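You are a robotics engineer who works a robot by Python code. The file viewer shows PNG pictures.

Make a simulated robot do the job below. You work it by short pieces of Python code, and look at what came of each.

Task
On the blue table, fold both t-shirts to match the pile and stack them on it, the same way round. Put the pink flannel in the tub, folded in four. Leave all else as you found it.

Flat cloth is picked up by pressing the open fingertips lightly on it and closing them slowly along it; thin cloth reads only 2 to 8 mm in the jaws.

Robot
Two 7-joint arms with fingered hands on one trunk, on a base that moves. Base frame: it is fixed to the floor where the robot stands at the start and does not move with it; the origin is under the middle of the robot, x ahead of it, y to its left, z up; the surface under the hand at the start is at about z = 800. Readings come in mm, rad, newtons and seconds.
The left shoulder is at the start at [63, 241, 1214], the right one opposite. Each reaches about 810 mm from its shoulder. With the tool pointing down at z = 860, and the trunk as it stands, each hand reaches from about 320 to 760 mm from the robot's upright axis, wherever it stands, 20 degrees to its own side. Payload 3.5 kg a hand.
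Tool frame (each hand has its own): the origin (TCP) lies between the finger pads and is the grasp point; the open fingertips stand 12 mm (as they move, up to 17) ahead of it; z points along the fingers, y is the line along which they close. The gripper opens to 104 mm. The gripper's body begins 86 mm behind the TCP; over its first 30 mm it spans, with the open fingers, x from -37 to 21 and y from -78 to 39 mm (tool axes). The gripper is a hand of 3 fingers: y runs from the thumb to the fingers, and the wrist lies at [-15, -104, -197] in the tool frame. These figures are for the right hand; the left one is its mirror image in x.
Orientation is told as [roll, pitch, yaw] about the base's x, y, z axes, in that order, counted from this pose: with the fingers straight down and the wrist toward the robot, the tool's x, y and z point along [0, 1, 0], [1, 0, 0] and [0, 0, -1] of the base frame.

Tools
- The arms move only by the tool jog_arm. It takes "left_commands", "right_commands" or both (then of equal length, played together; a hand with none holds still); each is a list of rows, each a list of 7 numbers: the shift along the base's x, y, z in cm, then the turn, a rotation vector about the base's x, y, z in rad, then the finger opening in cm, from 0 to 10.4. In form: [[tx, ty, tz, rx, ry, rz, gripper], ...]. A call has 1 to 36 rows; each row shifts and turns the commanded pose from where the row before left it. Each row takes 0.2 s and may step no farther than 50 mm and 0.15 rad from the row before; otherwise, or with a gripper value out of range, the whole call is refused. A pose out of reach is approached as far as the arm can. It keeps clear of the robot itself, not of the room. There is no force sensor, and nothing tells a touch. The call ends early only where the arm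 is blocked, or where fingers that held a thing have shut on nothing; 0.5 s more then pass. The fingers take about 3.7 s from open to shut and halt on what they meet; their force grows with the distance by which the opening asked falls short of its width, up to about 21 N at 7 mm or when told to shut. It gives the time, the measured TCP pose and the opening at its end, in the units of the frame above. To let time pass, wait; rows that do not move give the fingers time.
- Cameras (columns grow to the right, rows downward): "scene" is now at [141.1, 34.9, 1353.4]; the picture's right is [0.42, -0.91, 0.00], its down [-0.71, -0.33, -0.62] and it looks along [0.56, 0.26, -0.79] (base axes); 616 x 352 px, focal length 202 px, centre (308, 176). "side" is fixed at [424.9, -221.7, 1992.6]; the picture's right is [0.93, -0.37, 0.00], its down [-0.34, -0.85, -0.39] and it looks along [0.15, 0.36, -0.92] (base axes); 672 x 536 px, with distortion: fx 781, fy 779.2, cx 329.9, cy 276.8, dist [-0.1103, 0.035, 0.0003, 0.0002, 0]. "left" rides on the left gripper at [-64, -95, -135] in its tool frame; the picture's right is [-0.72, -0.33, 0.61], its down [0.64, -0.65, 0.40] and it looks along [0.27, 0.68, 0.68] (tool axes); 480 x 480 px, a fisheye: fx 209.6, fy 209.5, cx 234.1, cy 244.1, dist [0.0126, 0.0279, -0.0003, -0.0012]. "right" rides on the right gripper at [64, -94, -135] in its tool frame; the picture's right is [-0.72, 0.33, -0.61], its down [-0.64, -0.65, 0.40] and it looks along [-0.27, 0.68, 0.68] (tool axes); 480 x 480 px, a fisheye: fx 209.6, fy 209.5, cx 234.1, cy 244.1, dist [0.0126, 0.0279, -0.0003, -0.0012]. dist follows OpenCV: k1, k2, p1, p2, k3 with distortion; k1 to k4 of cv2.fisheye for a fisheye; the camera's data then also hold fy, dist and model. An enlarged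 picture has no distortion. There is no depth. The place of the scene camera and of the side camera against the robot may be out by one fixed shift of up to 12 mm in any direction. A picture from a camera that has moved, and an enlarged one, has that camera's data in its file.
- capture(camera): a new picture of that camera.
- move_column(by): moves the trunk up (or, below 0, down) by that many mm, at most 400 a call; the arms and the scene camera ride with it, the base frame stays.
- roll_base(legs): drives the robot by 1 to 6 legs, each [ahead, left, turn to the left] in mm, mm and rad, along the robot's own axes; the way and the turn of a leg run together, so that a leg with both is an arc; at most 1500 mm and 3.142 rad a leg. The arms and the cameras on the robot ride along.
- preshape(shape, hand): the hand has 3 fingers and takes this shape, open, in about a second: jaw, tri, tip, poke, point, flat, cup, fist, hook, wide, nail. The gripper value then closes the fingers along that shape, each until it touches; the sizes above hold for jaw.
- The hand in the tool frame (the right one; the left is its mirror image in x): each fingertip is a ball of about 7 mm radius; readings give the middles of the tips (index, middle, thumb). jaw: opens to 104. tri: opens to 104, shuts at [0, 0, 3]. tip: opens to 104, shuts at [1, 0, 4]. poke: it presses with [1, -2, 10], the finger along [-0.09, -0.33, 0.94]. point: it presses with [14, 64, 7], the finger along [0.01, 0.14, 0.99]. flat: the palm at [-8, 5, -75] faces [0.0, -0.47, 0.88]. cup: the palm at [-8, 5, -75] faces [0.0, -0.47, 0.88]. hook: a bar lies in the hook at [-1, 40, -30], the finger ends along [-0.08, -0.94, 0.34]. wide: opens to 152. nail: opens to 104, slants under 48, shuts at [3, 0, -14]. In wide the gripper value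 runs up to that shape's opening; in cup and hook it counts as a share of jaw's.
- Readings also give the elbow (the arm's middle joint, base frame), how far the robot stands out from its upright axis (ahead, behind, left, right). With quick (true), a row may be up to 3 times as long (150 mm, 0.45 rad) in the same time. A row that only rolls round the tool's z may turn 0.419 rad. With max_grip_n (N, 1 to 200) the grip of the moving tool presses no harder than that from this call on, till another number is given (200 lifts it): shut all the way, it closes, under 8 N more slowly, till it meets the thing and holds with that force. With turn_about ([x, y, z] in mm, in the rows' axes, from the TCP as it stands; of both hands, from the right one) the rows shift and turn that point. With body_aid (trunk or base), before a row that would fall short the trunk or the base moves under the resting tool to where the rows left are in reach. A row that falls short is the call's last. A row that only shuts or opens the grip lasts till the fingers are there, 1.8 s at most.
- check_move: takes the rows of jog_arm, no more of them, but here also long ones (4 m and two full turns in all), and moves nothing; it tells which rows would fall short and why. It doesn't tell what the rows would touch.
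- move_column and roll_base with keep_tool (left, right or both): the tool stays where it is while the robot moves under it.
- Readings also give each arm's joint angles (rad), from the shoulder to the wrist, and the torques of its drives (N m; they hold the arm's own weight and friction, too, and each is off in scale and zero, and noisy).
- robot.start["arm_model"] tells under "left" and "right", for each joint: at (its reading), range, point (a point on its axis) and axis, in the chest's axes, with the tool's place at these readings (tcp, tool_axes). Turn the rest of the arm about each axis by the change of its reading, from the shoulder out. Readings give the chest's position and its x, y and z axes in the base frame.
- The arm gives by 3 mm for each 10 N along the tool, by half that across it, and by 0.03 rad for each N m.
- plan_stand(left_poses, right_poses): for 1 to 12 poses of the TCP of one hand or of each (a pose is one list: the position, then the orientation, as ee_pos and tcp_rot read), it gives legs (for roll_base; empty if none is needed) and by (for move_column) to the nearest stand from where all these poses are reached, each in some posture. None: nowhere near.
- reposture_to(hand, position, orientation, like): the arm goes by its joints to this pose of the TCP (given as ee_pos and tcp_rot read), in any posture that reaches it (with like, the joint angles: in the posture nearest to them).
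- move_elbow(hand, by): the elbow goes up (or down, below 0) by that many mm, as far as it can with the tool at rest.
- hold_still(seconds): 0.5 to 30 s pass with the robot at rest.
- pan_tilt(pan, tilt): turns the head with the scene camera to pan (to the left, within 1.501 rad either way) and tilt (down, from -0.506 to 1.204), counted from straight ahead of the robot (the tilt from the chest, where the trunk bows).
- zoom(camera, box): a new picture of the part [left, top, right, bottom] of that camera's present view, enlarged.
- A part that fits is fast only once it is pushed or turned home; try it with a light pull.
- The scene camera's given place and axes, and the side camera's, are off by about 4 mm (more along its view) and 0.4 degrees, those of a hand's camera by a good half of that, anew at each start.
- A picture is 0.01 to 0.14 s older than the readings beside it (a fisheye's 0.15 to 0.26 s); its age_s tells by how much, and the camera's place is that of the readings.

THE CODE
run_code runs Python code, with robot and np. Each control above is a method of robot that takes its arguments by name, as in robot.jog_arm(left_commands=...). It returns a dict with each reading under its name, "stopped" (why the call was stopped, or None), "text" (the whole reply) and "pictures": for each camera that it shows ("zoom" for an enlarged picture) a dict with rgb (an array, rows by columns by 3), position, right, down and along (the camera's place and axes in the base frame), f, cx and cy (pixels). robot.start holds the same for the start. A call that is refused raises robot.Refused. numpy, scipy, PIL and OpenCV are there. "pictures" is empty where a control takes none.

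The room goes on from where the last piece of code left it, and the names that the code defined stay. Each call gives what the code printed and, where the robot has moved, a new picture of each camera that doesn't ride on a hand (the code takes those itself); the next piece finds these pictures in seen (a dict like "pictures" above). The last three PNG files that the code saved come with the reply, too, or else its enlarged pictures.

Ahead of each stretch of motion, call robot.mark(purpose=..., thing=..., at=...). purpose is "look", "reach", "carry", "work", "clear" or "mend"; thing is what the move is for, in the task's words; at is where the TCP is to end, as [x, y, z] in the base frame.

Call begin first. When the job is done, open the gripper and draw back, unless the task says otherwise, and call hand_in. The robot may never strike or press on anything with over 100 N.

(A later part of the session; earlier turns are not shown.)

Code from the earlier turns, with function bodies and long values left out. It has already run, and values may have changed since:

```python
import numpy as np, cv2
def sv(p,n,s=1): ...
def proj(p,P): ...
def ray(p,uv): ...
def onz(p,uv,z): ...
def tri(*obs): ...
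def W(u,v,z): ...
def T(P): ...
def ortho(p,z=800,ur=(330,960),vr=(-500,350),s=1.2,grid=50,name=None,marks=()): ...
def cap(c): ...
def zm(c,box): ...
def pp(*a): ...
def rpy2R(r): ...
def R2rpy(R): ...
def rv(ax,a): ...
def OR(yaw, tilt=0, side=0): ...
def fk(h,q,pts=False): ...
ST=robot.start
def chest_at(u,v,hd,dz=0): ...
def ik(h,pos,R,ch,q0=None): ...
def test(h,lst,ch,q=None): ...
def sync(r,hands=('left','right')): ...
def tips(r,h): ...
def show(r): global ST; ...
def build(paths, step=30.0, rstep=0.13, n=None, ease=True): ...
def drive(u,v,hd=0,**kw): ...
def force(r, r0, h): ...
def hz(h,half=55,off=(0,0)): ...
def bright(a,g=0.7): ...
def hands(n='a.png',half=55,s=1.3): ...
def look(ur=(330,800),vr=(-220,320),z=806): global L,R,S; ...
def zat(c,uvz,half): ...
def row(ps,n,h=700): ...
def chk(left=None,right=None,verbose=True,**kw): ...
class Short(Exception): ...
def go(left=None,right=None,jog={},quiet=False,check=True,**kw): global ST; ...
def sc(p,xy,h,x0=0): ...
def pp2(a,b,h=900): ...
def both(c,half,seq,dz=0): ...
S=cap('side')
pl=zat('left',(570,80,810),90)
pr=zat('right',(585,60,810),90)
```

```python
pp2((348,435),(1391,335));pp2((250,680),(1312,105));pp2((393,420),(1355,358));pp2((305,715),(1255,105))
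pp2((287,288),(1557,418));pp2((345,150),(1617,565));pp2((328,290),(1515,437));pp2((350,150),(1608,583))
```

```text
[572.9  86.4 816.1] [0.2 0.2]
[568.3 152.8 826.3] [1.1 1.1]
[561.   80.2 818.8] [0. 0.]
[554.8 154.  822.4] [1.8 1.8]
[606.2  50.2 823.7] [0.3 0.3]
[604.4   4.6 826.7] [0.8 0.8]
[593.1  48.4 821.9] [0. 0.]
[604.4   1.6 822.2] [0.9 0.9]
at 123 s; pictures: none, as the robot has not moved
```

```python
r=go(left=[((560,113,845),OR(-28,3,-12),34),((560,112,817),OR(-28,3,-12),34)],right=[((594,23,850),OR(22,5,14),34),((594,25,819),OR(22,5,14),34)],step=16)
a=np.hstack([hz('left',60)['rgb'],hz('right',60)['rgb']])
r=go(left=[((547,118,817),OR(-28,0,-12),0)],right=[((580,20,819),OR(22,2,14),0)],n=8,ease=False,jog=dict(max_grip_n=12))
b=np.hstack([hz('left',60)['rgb'],hz('right',60)['rgb']])
sv(bright(np.vstack([a,b])),'a.png',1.1)
```

```text
t 125.2 stopped: None
  left uvz [560.5 112.4 817.5] cmd [560. 112. 817.] dR 0.004 grip 34.5 q [ 1.14  0.69 -1.61  1.86  0.54 -0.73  1.09]
      tips [[578.1, 95.4, 816.7], [586.8, 108.7, 812.4], [539.0, 124.0, 812.3]] tq [11.31, 1.07, 5.52, 2.25, -0.32, 0.46, 0.03]
  right uvz [594.2  25.5 819.2] cmd [594.  25. 819.] dR 0.004 grip 32.1 q [ 0.92  0.53 -1.3   1.72  0.49 -0.86  0.98]
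      tips [[614.7, 40.9, 818.4], [620.6, 25.3, 813.9], [571.3, 17.8, 814.7]] tq [10.98, 0.77, 4.63, 3.21, -0.19, 0.49, -0.07]
t 127.4 stopped: None
  left uvz [547.7 118.5 817.1] cmd [547. 118. 817.] dR 0.002 grip 7.7 q [ 1.16  0.7  -1.62  1.89  0.61 -0.78  1.07]
      tips [[549.7, 110.0, 816.2], [559.0, 124.5, 812.3], [544.8, 119.3, 817.5]] tq [11.6, 1.34, 5.02, 1.97, -0.3, 0.32, 0.01]
  right uvz [580.6  20.  819.6] cmd [580.  20. 819.] dR 0.001 grip 11.0 q [ 0.95  0.55 -1.32  1.76  0.54 -0.9   0.99]
      tips [[587.4, 29.2, 818.6], [593.6, 14.3, 815.1], [576.8, 18.8, 819.3]] tq [11.19, 1.19, 4.76, 3.1, -0.13, 0.52, -0.07]
at 127 s; pictures: scene, side, a.png
```

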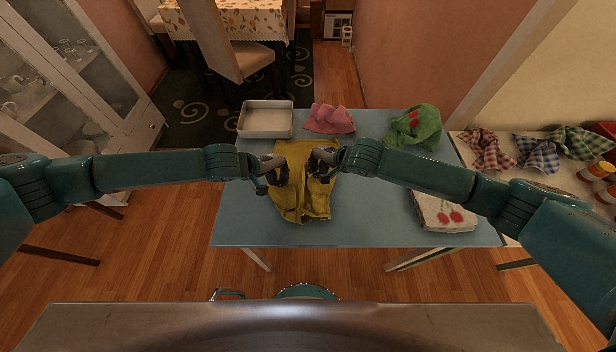

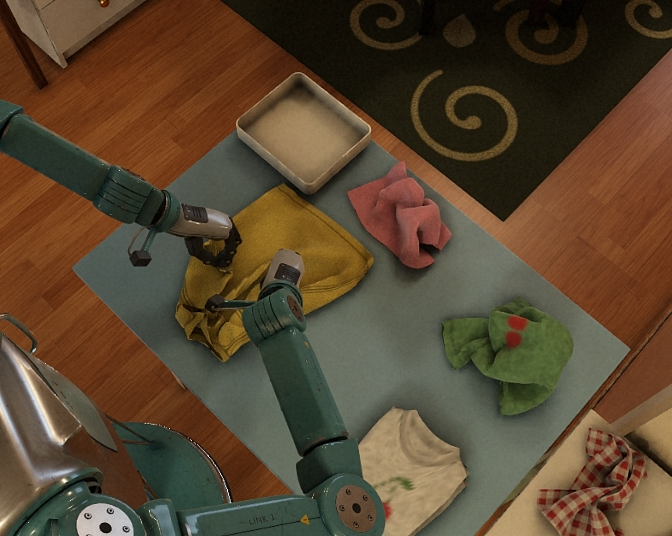

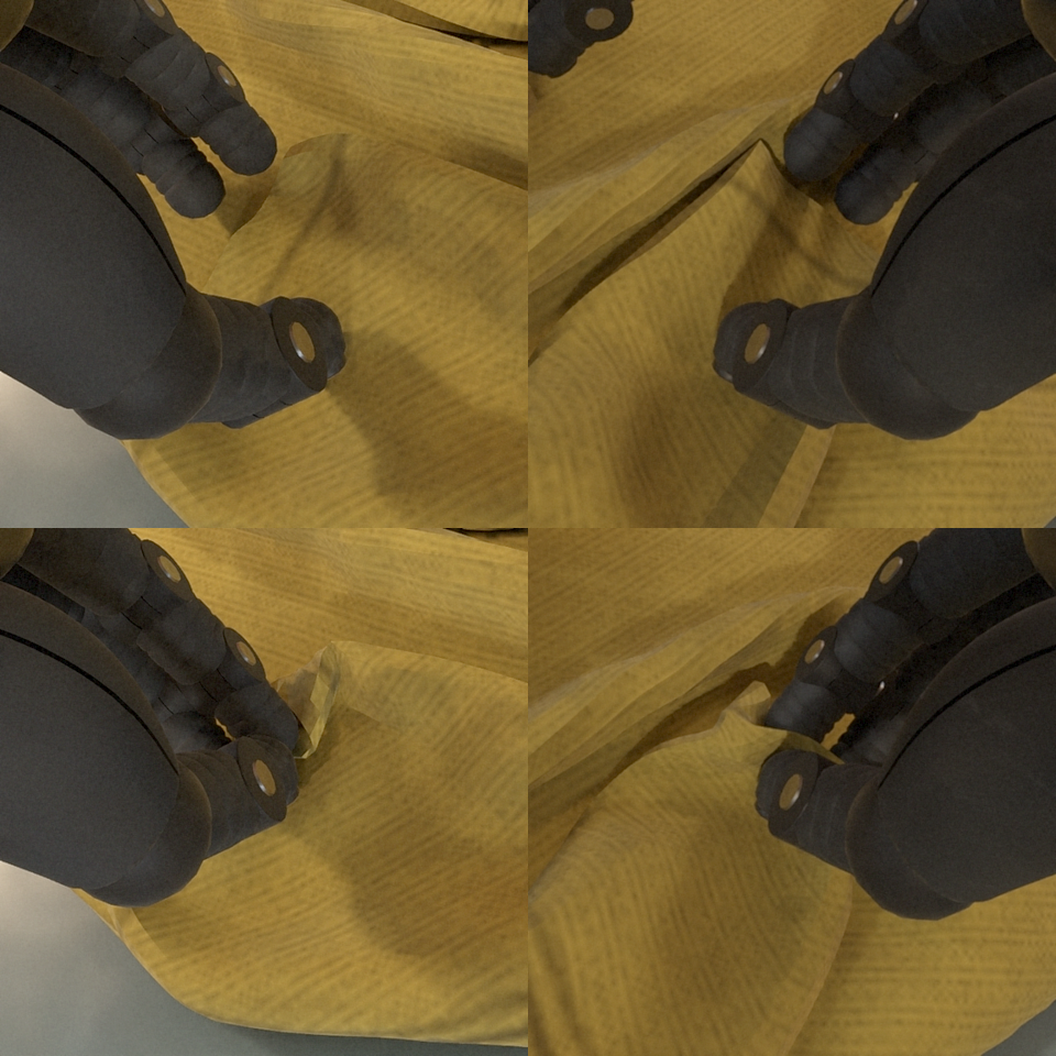

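```python
robot.mark(purpose='mend',thing='yellow t-shirt, open the sleeves out',at=W(485,-118,825).tolist())
try:
    r=go(left=[((540,128,850),OR(-38,0,-10),0),((515,160,880),OR(-55,4,-5),0)],right=[((568,8,855),OR(34,2,10),0),((525,-45,885),OR(55,4,5),0)],step=18)
except Short as e: print(e)
row([hz('left',75),hz('right',75)],'a.png')
row([zat('scene',(560,50,810),62)],'c.png',800)
```

```text
t 129.5 stopped: None
  left uvz [516.  159.7 880.2] cmd [515. 160. 880.] dR 0.005 grip 3.5 q [ 1.45  0.92 -1.8   2.08  1.01 -0.57  0.43]
      tips [[513.1, 151.4, 877.7], [528.4, 160.7, 877.4], [514.5, 162.2, 878.8]] tq [11.37, 0.91, 5.48, 0.99, 0.11, 0.46, -0.01]
  right uvz [525.  -45.2 884.5] cmd [525. -45. 885.] dR 0.003 grip 7.9 q [ 1.18  0.88 -1.46  2.05  1.06 -0.76  0.28]
      tips [[524.9, -33.0, 882.3], [538.7, -44.8, 881.0], [520.2, -47.7, 883.0]] tq [10.65, 1.88, 5.36, 1.84, 0.12, 0.59, -0.06]
at 130 s; pictures: scene, side, a.png, c.png
```

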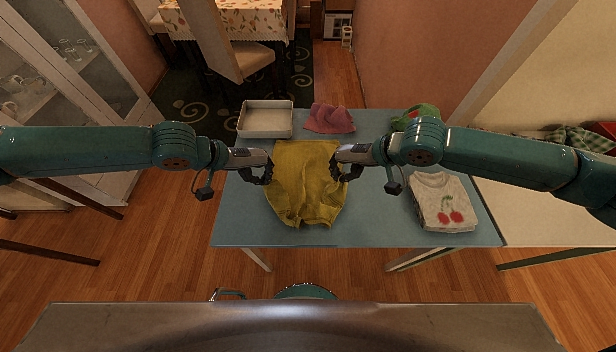

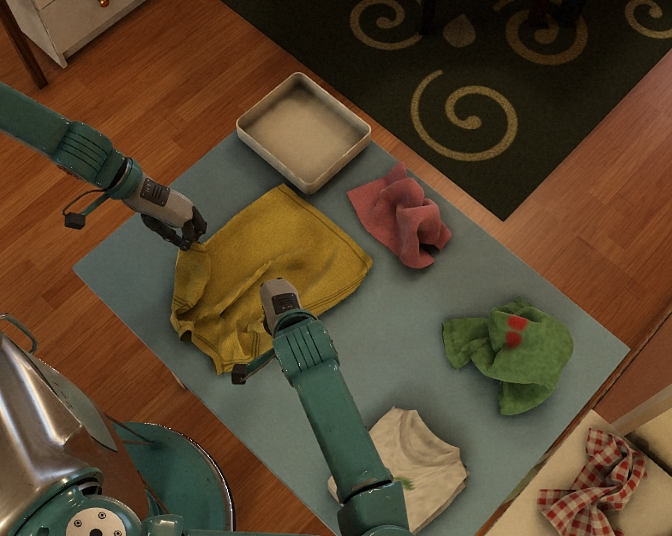

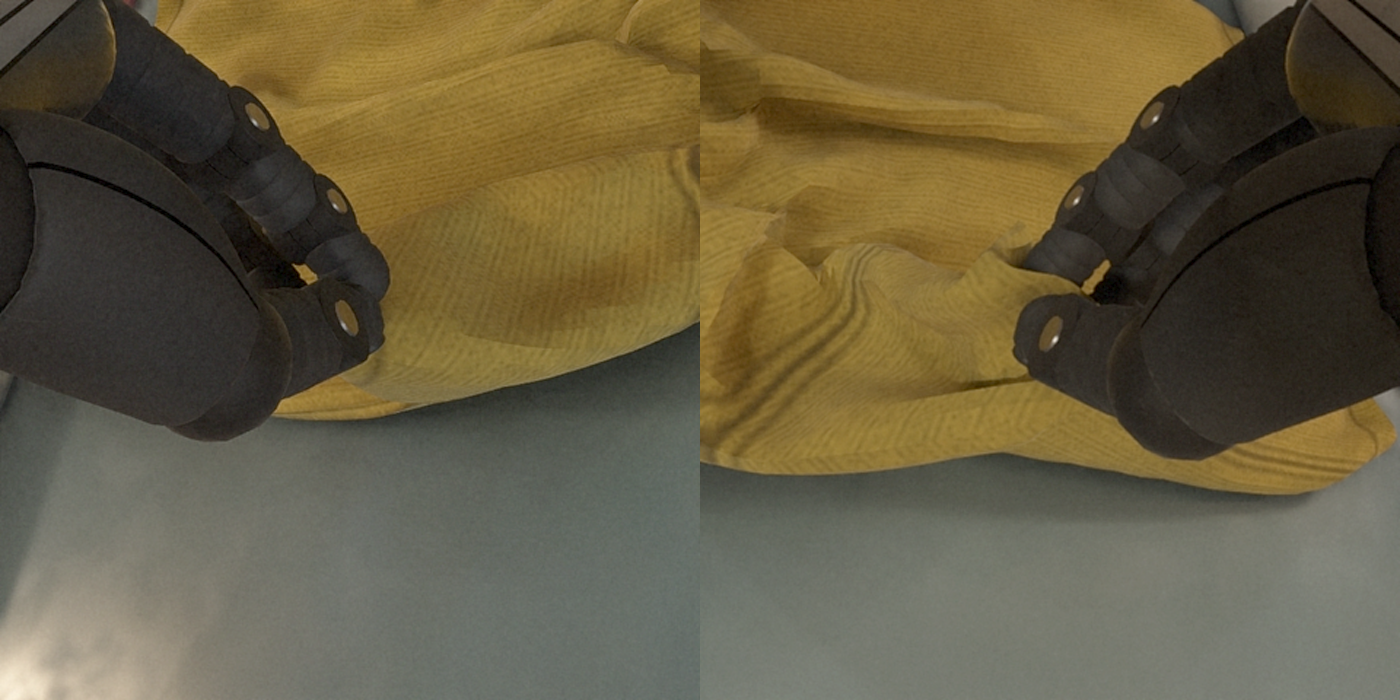

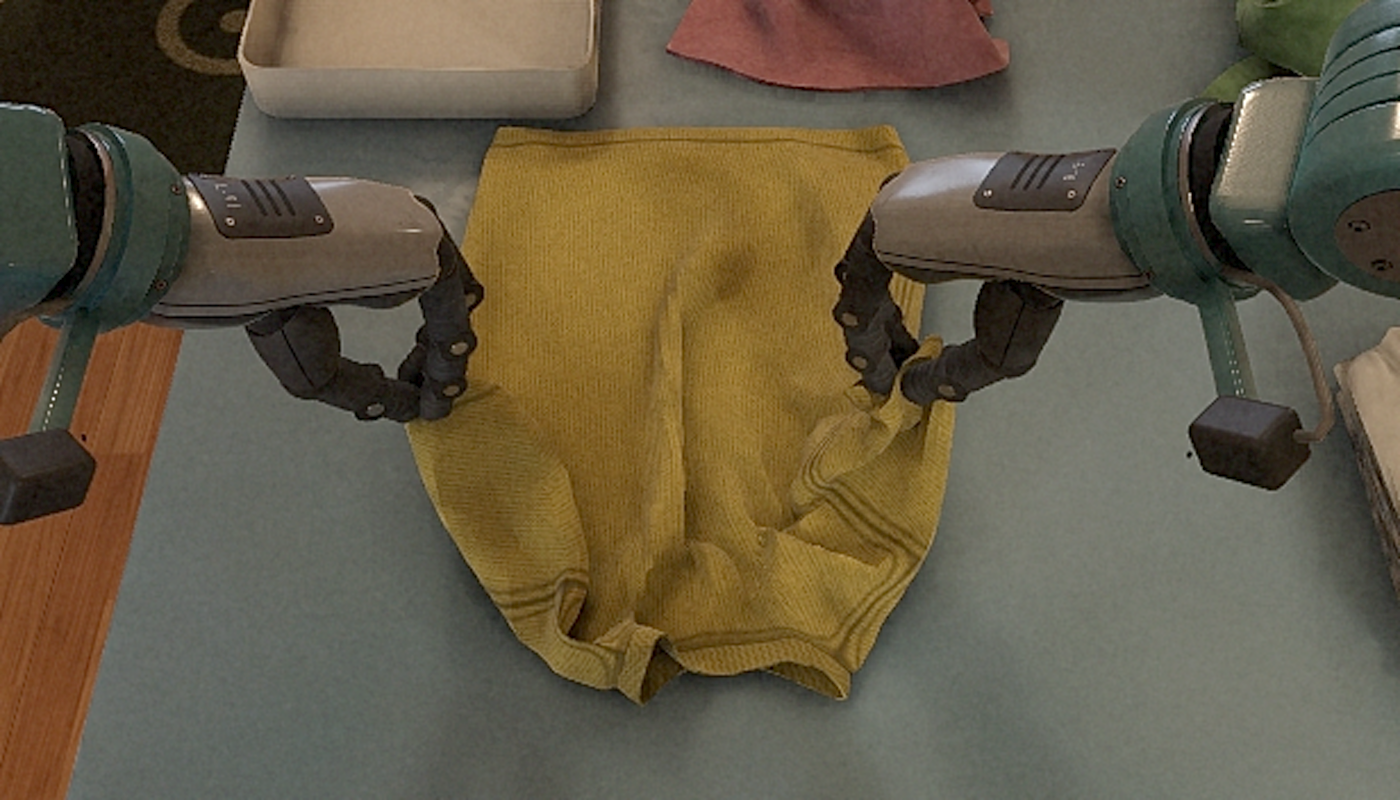

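```python
try:
    r=go(left=[((490,205,868),OR(-75,8),0),((478,228,828),OR(-88,14),0)],right=[((492,-100,868),OR(75,8),0),((478,-124,828),OR(88,14),0)],step=18)
except Short as e: print(e)
S=cap('side');ortho(S,z=806,ur=(350,760),vr=(-180,290),s=2.0,name='a.png')
row([zat('scene',(560,50,810),66)],'c.png',800)
```

```text
t 131.7 stopped: None
  left uvz [478.6 227.8 828. ] cmd [478. 228. 828.] dR 0.010 grip 3.5 q [ 1.21  1.08 -1.72  1.82  2.24 -0.59 -1.45]
      tips [[472.7, 221.0, 826.7], [489.8, 221.8, 827.3], [477.8, 230.4, 826.7]] tq [10.19, 2.55, 4.42, 1.45, 0.44, 0.1, 0.08]
  right uvz [ 478.3 -123.3  828.3] cmd [ 478. -124.  828.] dR 0.004 grip 7.7 q [ 0.98  1.07 -1.41  1.82  2.05 -0.7  -1.31]
      tips [[471.9, -112.8, 827.3], [489.9, -115.3, 827.2], [476.0, -126.6, 826.4]] tq [8.67, 4.47, 4.57, 1.85, 0.38, 0.04, -0.05]
at 132 s; pictures: scene, side, a.png, c.png
```

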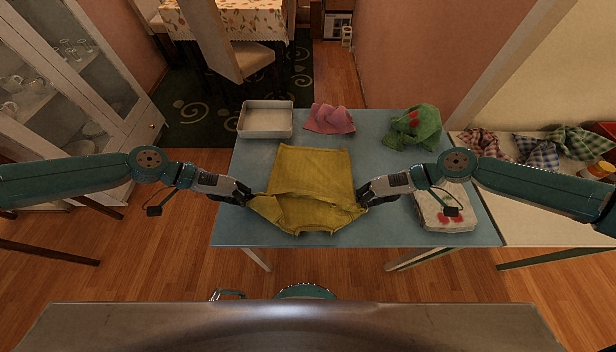

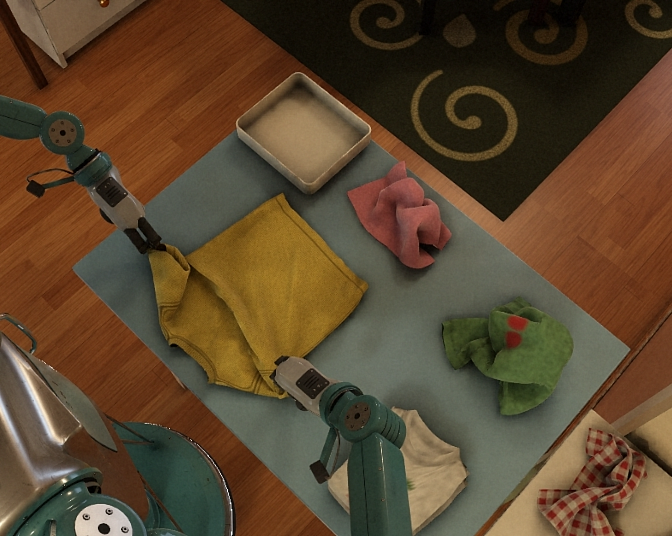

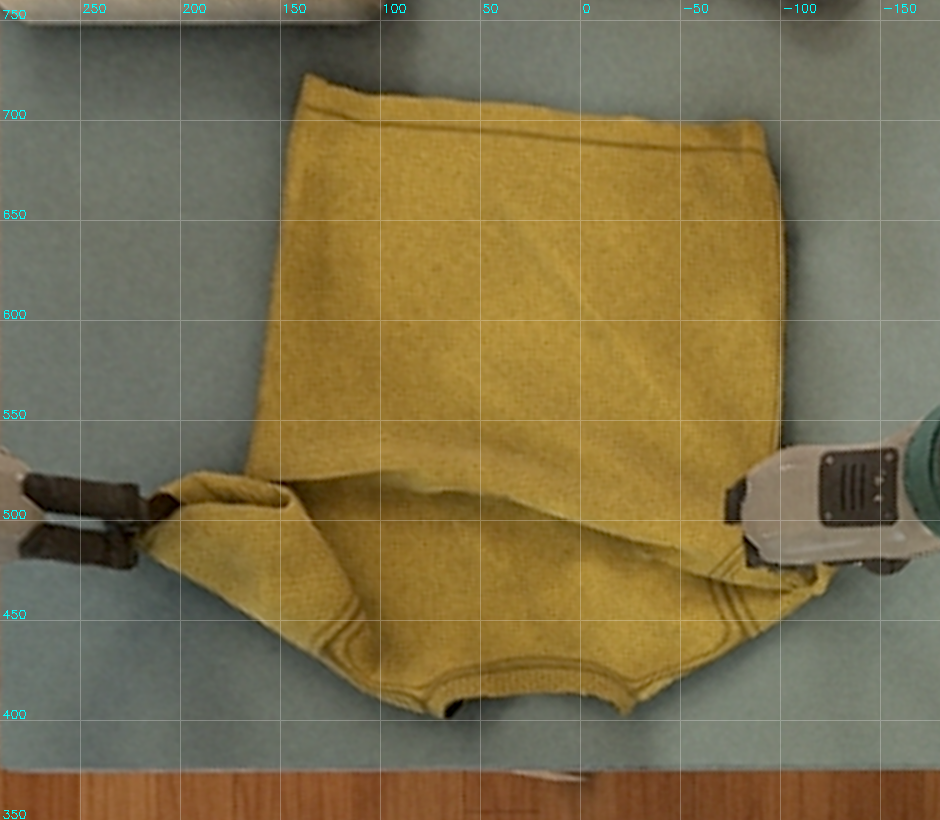

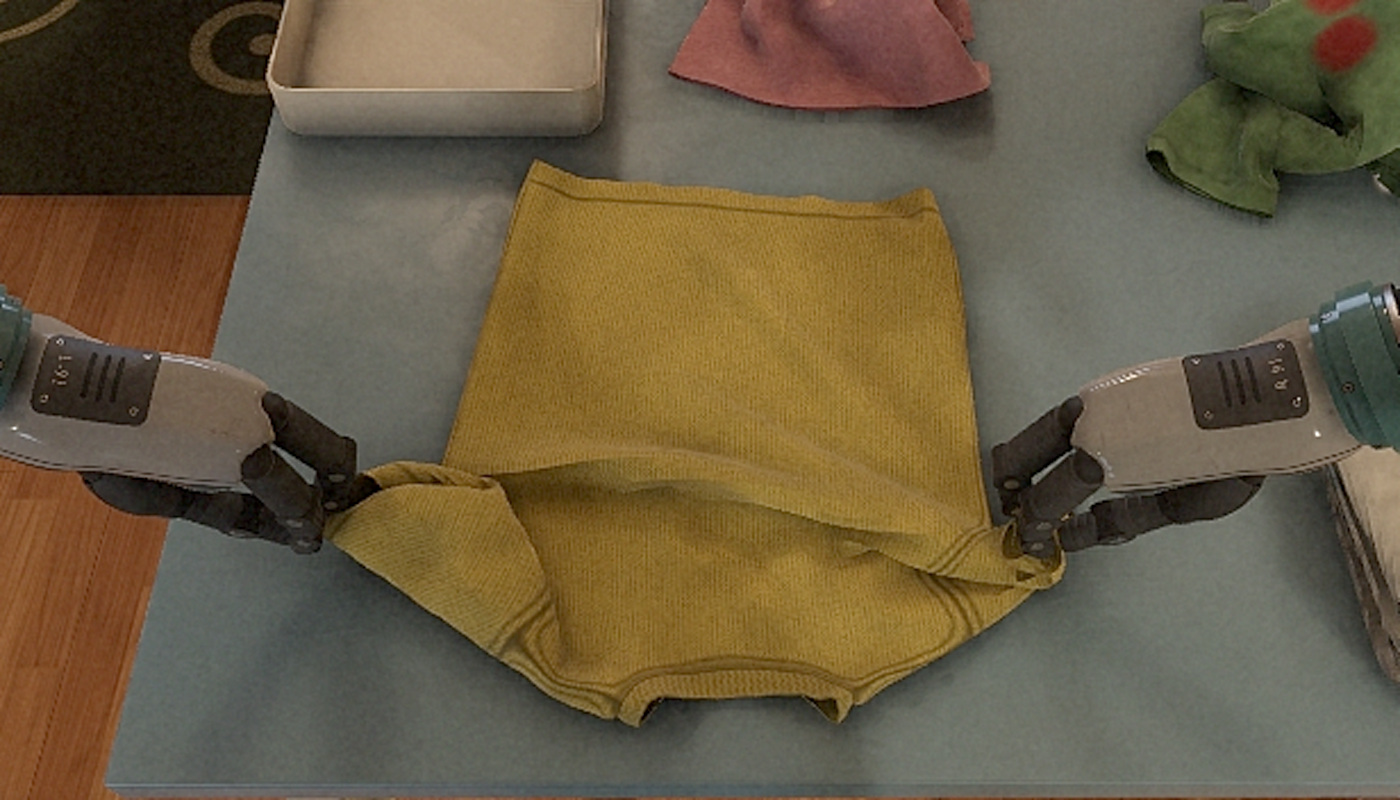

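```python
r=go(left=[((480,232,822),None,24)],right=[((480,-129,822),None,24)],n=5,ease=False,quiet=True)
r=go(left=[((485,252,850),OR(-88,10),28),((560,240,900),OR(-85,3),30)],right=[((485,-150,850),OR(88,10),28),((560,-160,900),OR(85,3),30)],step=30)
S=cap('side');ortho(S,z=806,ur=(350,760),vr=(-180,290),s=2.0,name='a.png')
pl=zat('left',(600,130,806),125);pr=zat('right',(590,-70,806),125)
row([pl,pr],'b.png',900)
row([zat('scene',(560,50,810),66)],'c.png',800)
```

```text
t 134.9 stopped: None
  left uvz [561.5 240.  900.7] cmd [560. 240. 900.] dR 0.006 grip 28.6 q [ 1.55  0.95 -1.78  1.7   2.07 -0.8  -1.04]
      tips [[557.5, 216.7, 897.8], [573.9, 218.9, 898.0], [559.6, 261.4, 897.1]] tq [11.68, 0.97, 5.98, 0.58, 0.44, 0.28, -0.02]
  right uvz [ 561.4 -160.   900.1] cmd [ 560. -160.  900.] dR 0.002 grip 29.3 q [ 1.29  1.   -1.42  1.68  1.93 -0.97 -1.03]
      tips [[557.6, -137.5, 897.4], [574.0, -138.7, 897.5], [559.7, -183.2, 896.4]] tq [10.5, 3.29, 5.72, 1.32, 0.47, 0.41, -0.07]
at 135 s; pictures: scene, side, a.png, b.png, c.png
```

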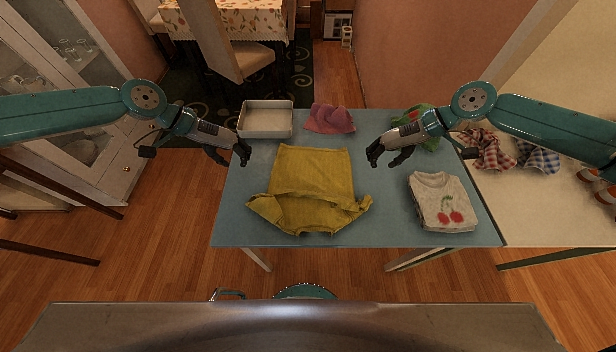

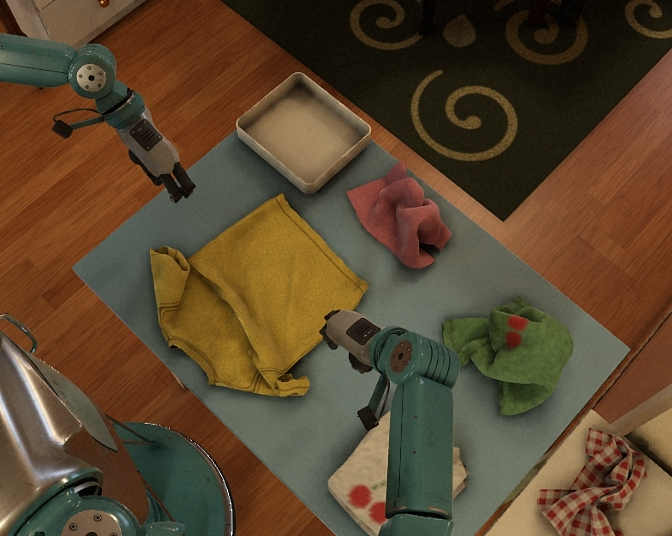

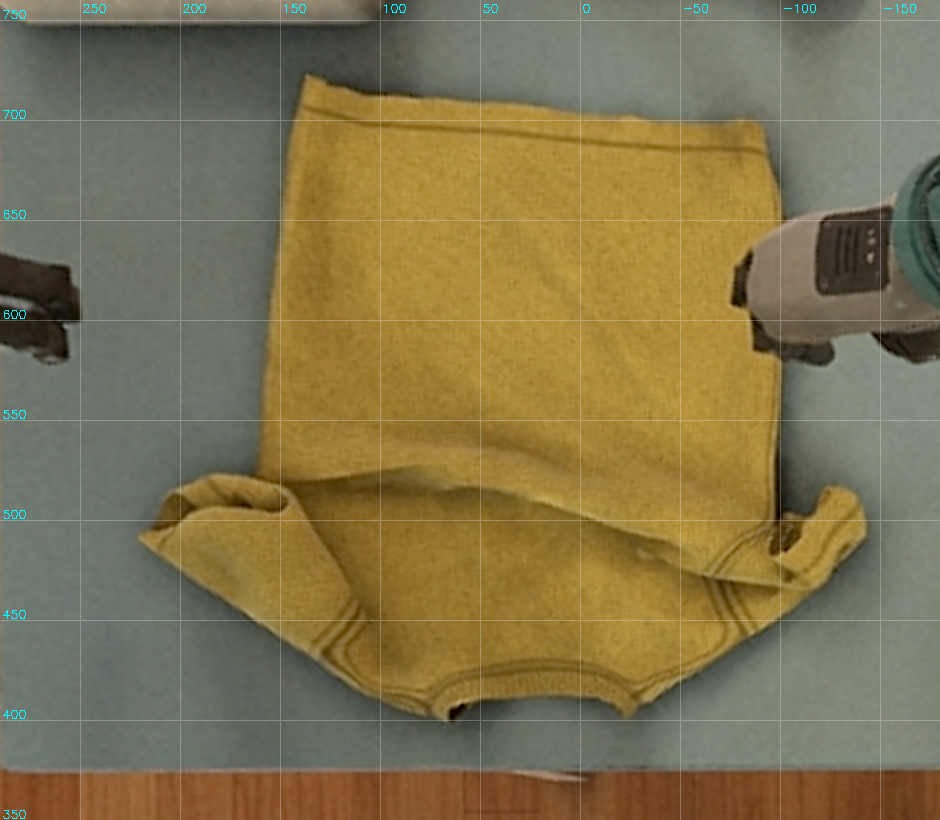

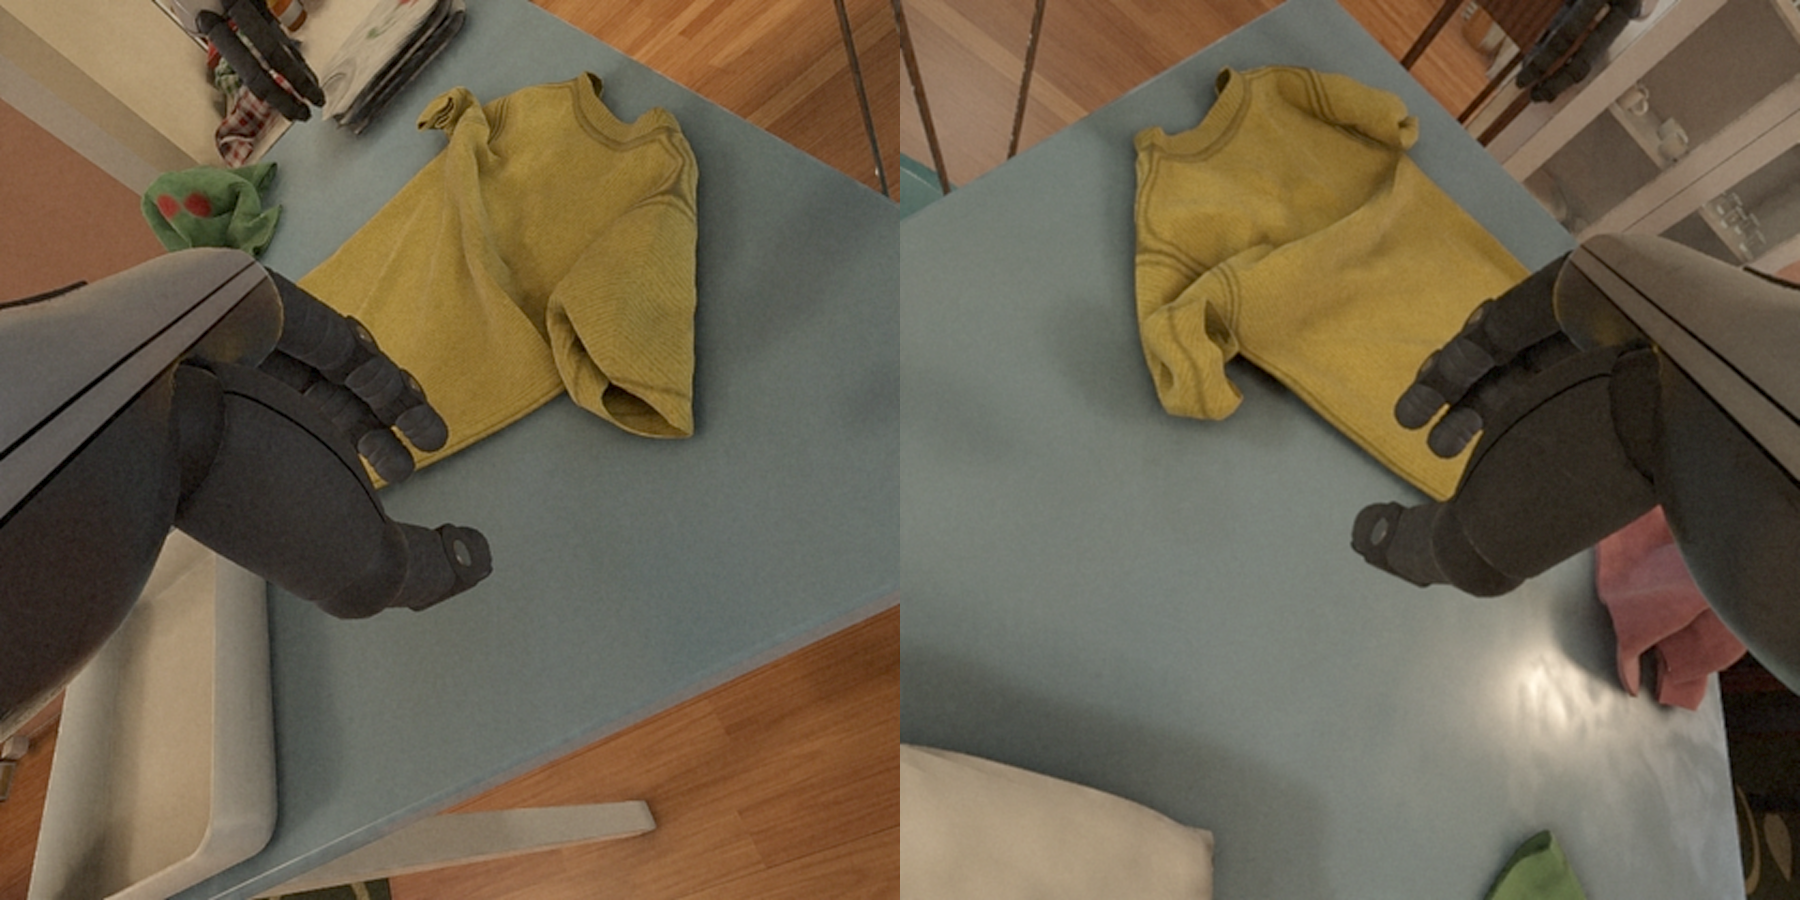

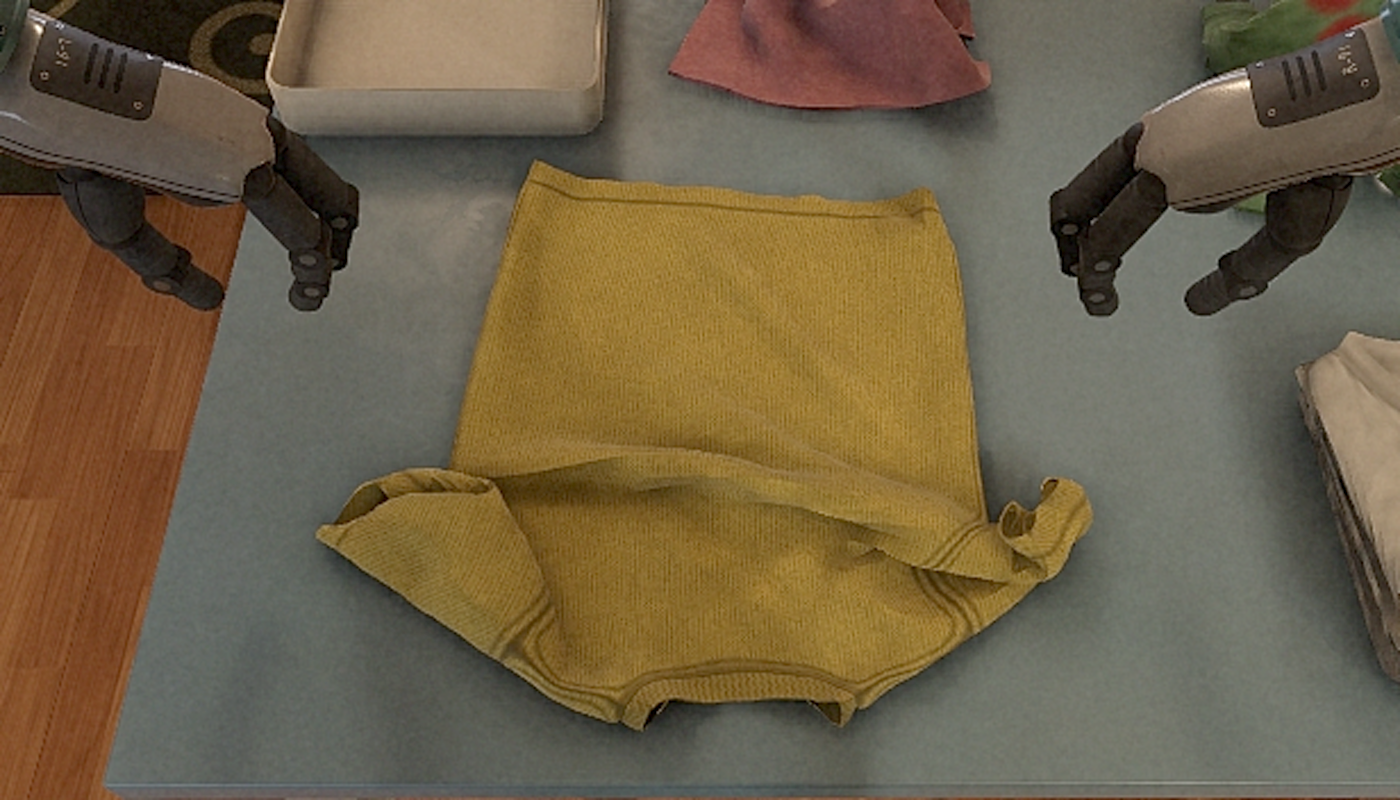

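```python
robot.mark(purpose='mend',thing='yellow t-shirt, smooth the ridge out',at=W(640,22,812).tolist())
r=go(left=[((470,90,890),OR(-88,1),60),((445,27,845),OR(-90,1),72),((445,27,812),OR(-90,1),72)],
     right=[((598,-30,890),OR(86,2),66),((598,25,845),OR(84,2),84),((598,25,812),OR(84,2),84)],step=28)
r=go(right=[((642,22,812),OR(84,2),84)],step=10)
S=cap('side');ortho(S,z=806,ur=(350,760),vr=(-180,290),s=2.0,name='a.png')
row([zat('scene',(560,50,810),66)],'c.png',800)
```

```text
t 137.8 stopped: None
  left uvz [445.   27.1 813. ] cmd [445.  27. 812.] dR 0.004 grip 72.4 q [ 1.45  0.4  -2.    1.86  1.15 -0.48  0.04]
      tips [[439.5, -16.7, 809.6], [455.5, -16.1, 810.0], [446.1, 70.9, 809.4]] tq [11.08, -0.66, 4.02, 0.67, 0.04, 0.21, -0.02]
  right uvz [599.   26.1 813.4] cmd [598.  25. 812.] dR 0.005 grip 85.1 q [ 1.24  0.41 -1.55  1.3   1.69 -0.77 -0.79]
      tips [[597.3, 76.0, 809.9], [615.0, 73.2, 811.2], [593.8, -23.7, 808.6]] tq [12.1, 0.67, 3.58, 0.84, 0.01, 0.19, -0.06]
t 139.5 stopped: None
  left uvz [445.4  27.  813. ] cmd [445.  27. 812.] dR 0.005 grip 71.5 q [ 1.45  0.4  -2.    1.86  1.15 -0.49  0.04]
      tips [[439.9, -16.7, 809.6], [455.9, -16.2, 809.9], [445.3, 70.8, 809.0]] tq [10.71, 0.13, 4.21, 1.17, 0.15, 0.39, 0.01]
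  right uvz [642.5  22.9 813.2] cmd [642.  22. 812.] dR 0.008 grip 83.4 q [ 1.24  0.29 -1.47  1.01  1.79 -0.87 -1.  ]
      tips [[640.8, 72.8, 809.7], [658.5, 69.9, 810.9], [637.2, -26.9, 808.5]] tq [13.4, 0.35, 4.09, 0.61, 0.12, 0.37, -0.24]
at 140 s; pictures: scene, side, a.png, c.png
```

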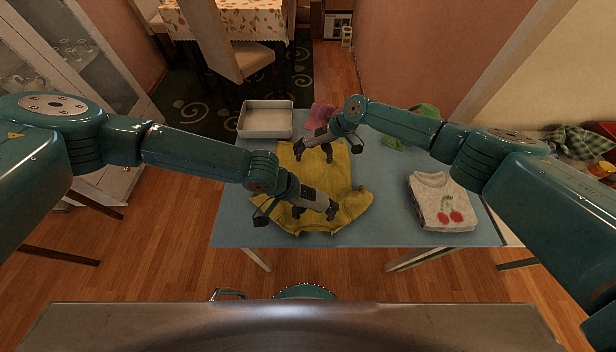

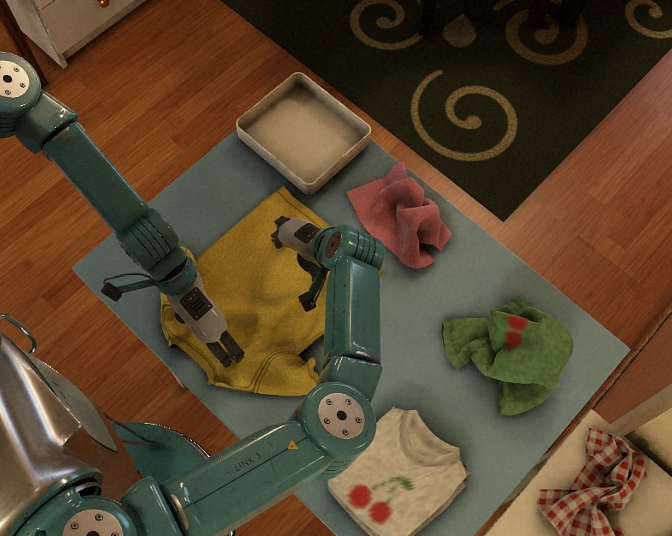

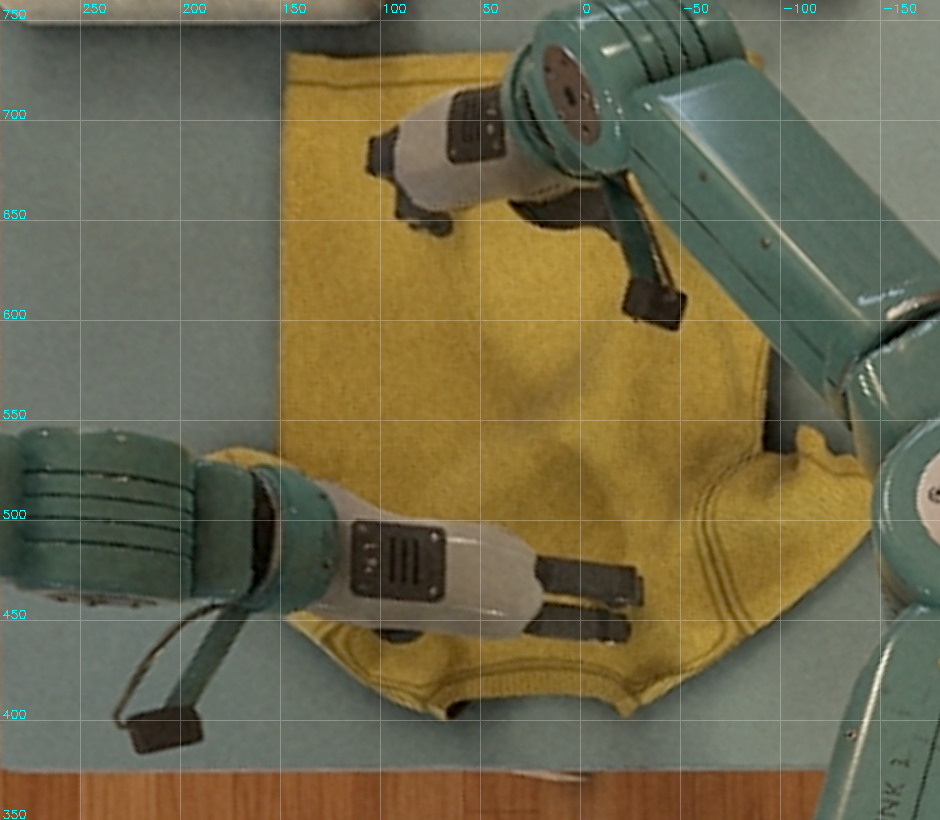

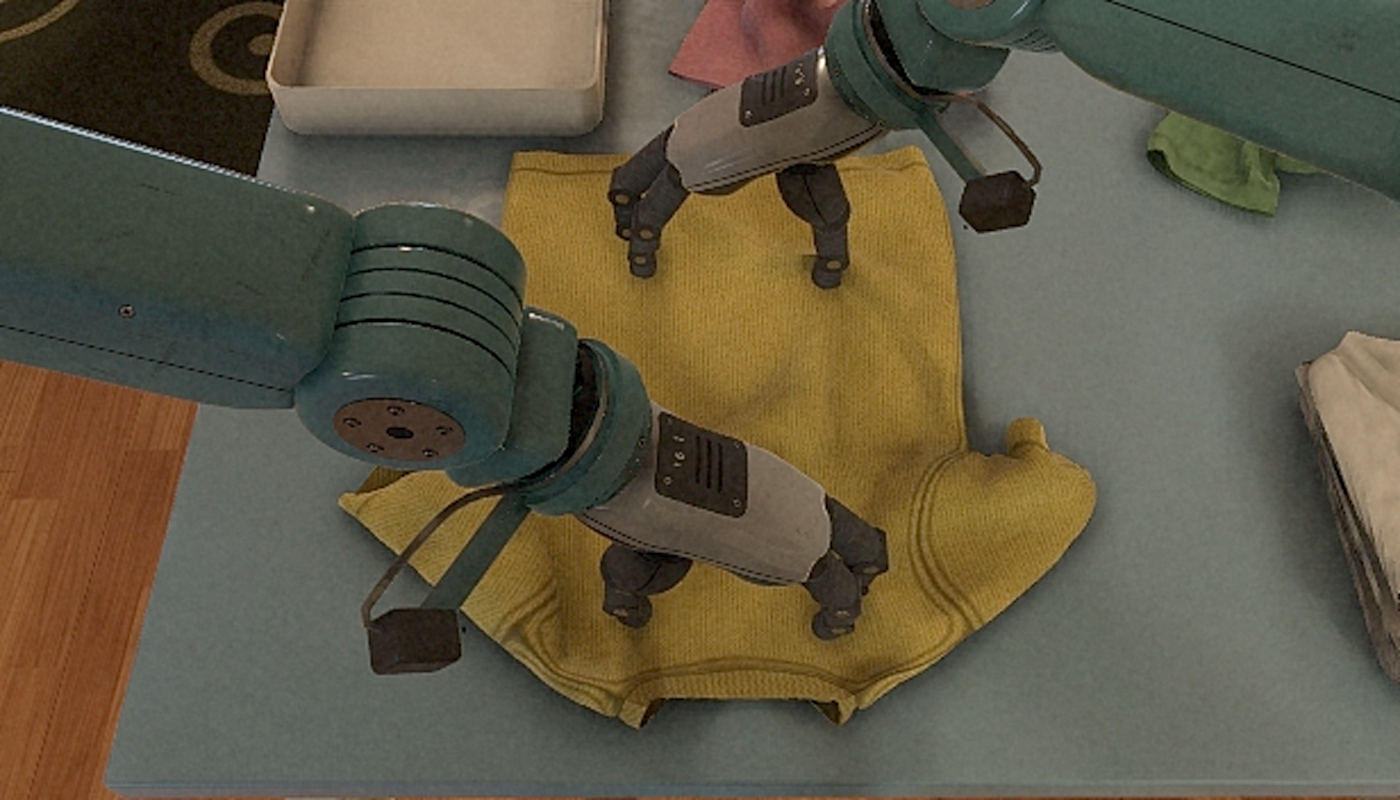

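```python
for ub in (120,150):
    ch=chest_at(ub,28,0); print('base',ub)
    test('right',[(708,-76,811,80,1),(708,-10,824,75,-15),(708,-10,824,75,-28),(708,-10,824,60,-28)],ch,np.array(ST['right_joint angles']))
    test('left',[(500,-130,811,-80,0),(500,30,830,-90,30)],ch,np.array(ST['left_joint angles']))
    test('right',[(425,-35,812,45,5)],ch)
```

```text
base 120
right (708, -76, 811, 80, 1) [ 1.15  0.28 -1.11  0.75  1.63 -1.07 -1.21] err 0.0 0.000 margin 0.68 elbow [ 446. -270. 1073.]
right (708, -10, 824, 75, -15) [ 1.29 -0.01 -1.27  0.56  1.4  -1.12 -0.85] err 0.0 0.000 margin 0.39 elbow [ 465. -182. 1105.]
right (708, -10, 824, 75, -28) [ 1.36 -0.25 -1.27  0.2   1.25 -1.21 -0.89] err 9.9 0.024 margin 0.16 elbow [ 457. -112. 1128.]
right (708, -10, 824, 60, -28) [ 1.36 -0.24 -1.25  0.2   1.2  -1.18 -0.63] err 8.3 0.020 margin 0.16 elbow [ 457. -114. 1128.]
left (500, -130, 811, -80, 0) [ 1.09  0.02 -1.54  1.43  0.95 -0.86  0.04] err 0.0 0.000 margin 0.42 elbow [ 433.  246. 1043.]
left (500, 30, 830, -90, 30) [ 0.49  0.51 -0.81  1.7   1.64 -0.9  -1.19] err 0.0 0.000 margin 0.82 elbow [301. 399. 966.]
right (425, -35, 812, 45, 5) [ 0.63  0.79 -1.41  2.33  0.12 -1.05  0.8 ] err 0.0 0.000 margin 0.18 elbow [ 301. -407. 1013.]
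base 150
right (708, -76, 811, 80, 1) [ 1.1   0.41 -1.15  1.03  1.6  -1.02 -1.05] err 0.0 0.000 margin 0.81 elbow [ 459. -307. 1062.]
right (708, -10, 824, 75, -15) [ 1.25  0.15 -1.32  0.91  1.34 -1.12 -0.63] err 0.0 0.000 margin 0.55 elbow [ 490. -229. 1090.]
right (708, -10, 824, 75, -28) [ 1.32 -0.07 -1.4   0.6   1.29 -1.25 -0.66] err 0.0 0.000 margin 0.33 elbow [ 495. -163. 1110.]
right (708, -10, 824, 60, -28) [ 1.32 -0.05 -1.4   0.64  1.25 -1.24 -0.37] err 0.0 0.000 margin 0.35 elbow [ 495. -170. 1109.]
left (500, -130, 811, -80, 0) [ 1.05  0.04 -1.55  1.54  0.84 -0.9   0.14] err 0.0 0.000 margin 0.44 elbow [ 456.  251. 1033.]
left (500, 30, 830, -90, 30) [ 0.43  0.57 -0.84  1.81  1.61 -0.84 -1.15] err 0.0 0.000 margin 0.70 elbow [314. 413. 967.]
right (425, -35, 812, 45, 5) [ 0.54  0.8  -1.42  2.39  0.02 -1.1   0.81] err 0.0 0.000 margin 0.12 elbow [ 312. -409. 1005.]
at 140 s; pictures: none, as the robot has not moved
```

```python
robot.mark(purpose='reach',thing='yellow t-shirt, right sleeve and hem corner',at=W(710,-76,812).tolist())
r=go(left=[((447,22,850),OR(-90,1),60),((465,-75,875),OR(-85,0),38)],right=[((645,15,850),OR(84,2),70),((680,-52,868),OR(80,2),34)],step=32,quiet=True)
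r=drive(125,28)
S=cap('side');ortho(S,z=806,ur=(350,760),vr=(-180,290),s=2.0,name='a.png')
pl=zat('left',(500,-110,806),80);pr=zat('right',(700,-60,806),90)
row([pl,pr],'b.png',900)
row([zat('scene',(560,50,810),66)],'c.png',800)
```

```text
t 142.7 stopped: None
  left uvz [492.8 -97.6 875.7] cmd [492.8 -97.6 875.7] dR 0.000 grip 39.6 q [ 1.53  0.11 -1.86  1.7   1.22 -0.65  0.25]
      tips [[489.5, -124.2, 871.3], [506.5, -122.5, 871.9], [490.8, -70.0, 873.2]] tq [12.93, -0.63, 5.96, 0.47, -0.04, 0.49, 0.04]
  right uvz [708.3 -74.  868.1] cmd [708.3 -74.  868.1] dR 0.000 grip 34.1 q [ 1.33  0.43 -1.4   1.    1.87 -0.99 -1.05]
      tips [[706.2, -49.3, 865.0], [722.7, -52.6, 864.8], [703.8, -98.9, 864.4]] tq [14.97, 1.34, 4.78, 1.46, 0.46, 0.32, -0.02]
base [128.8  26.9   0. ] 0.1
at 143 s; pictures: scene, side, a.png, b.png, c.png
```

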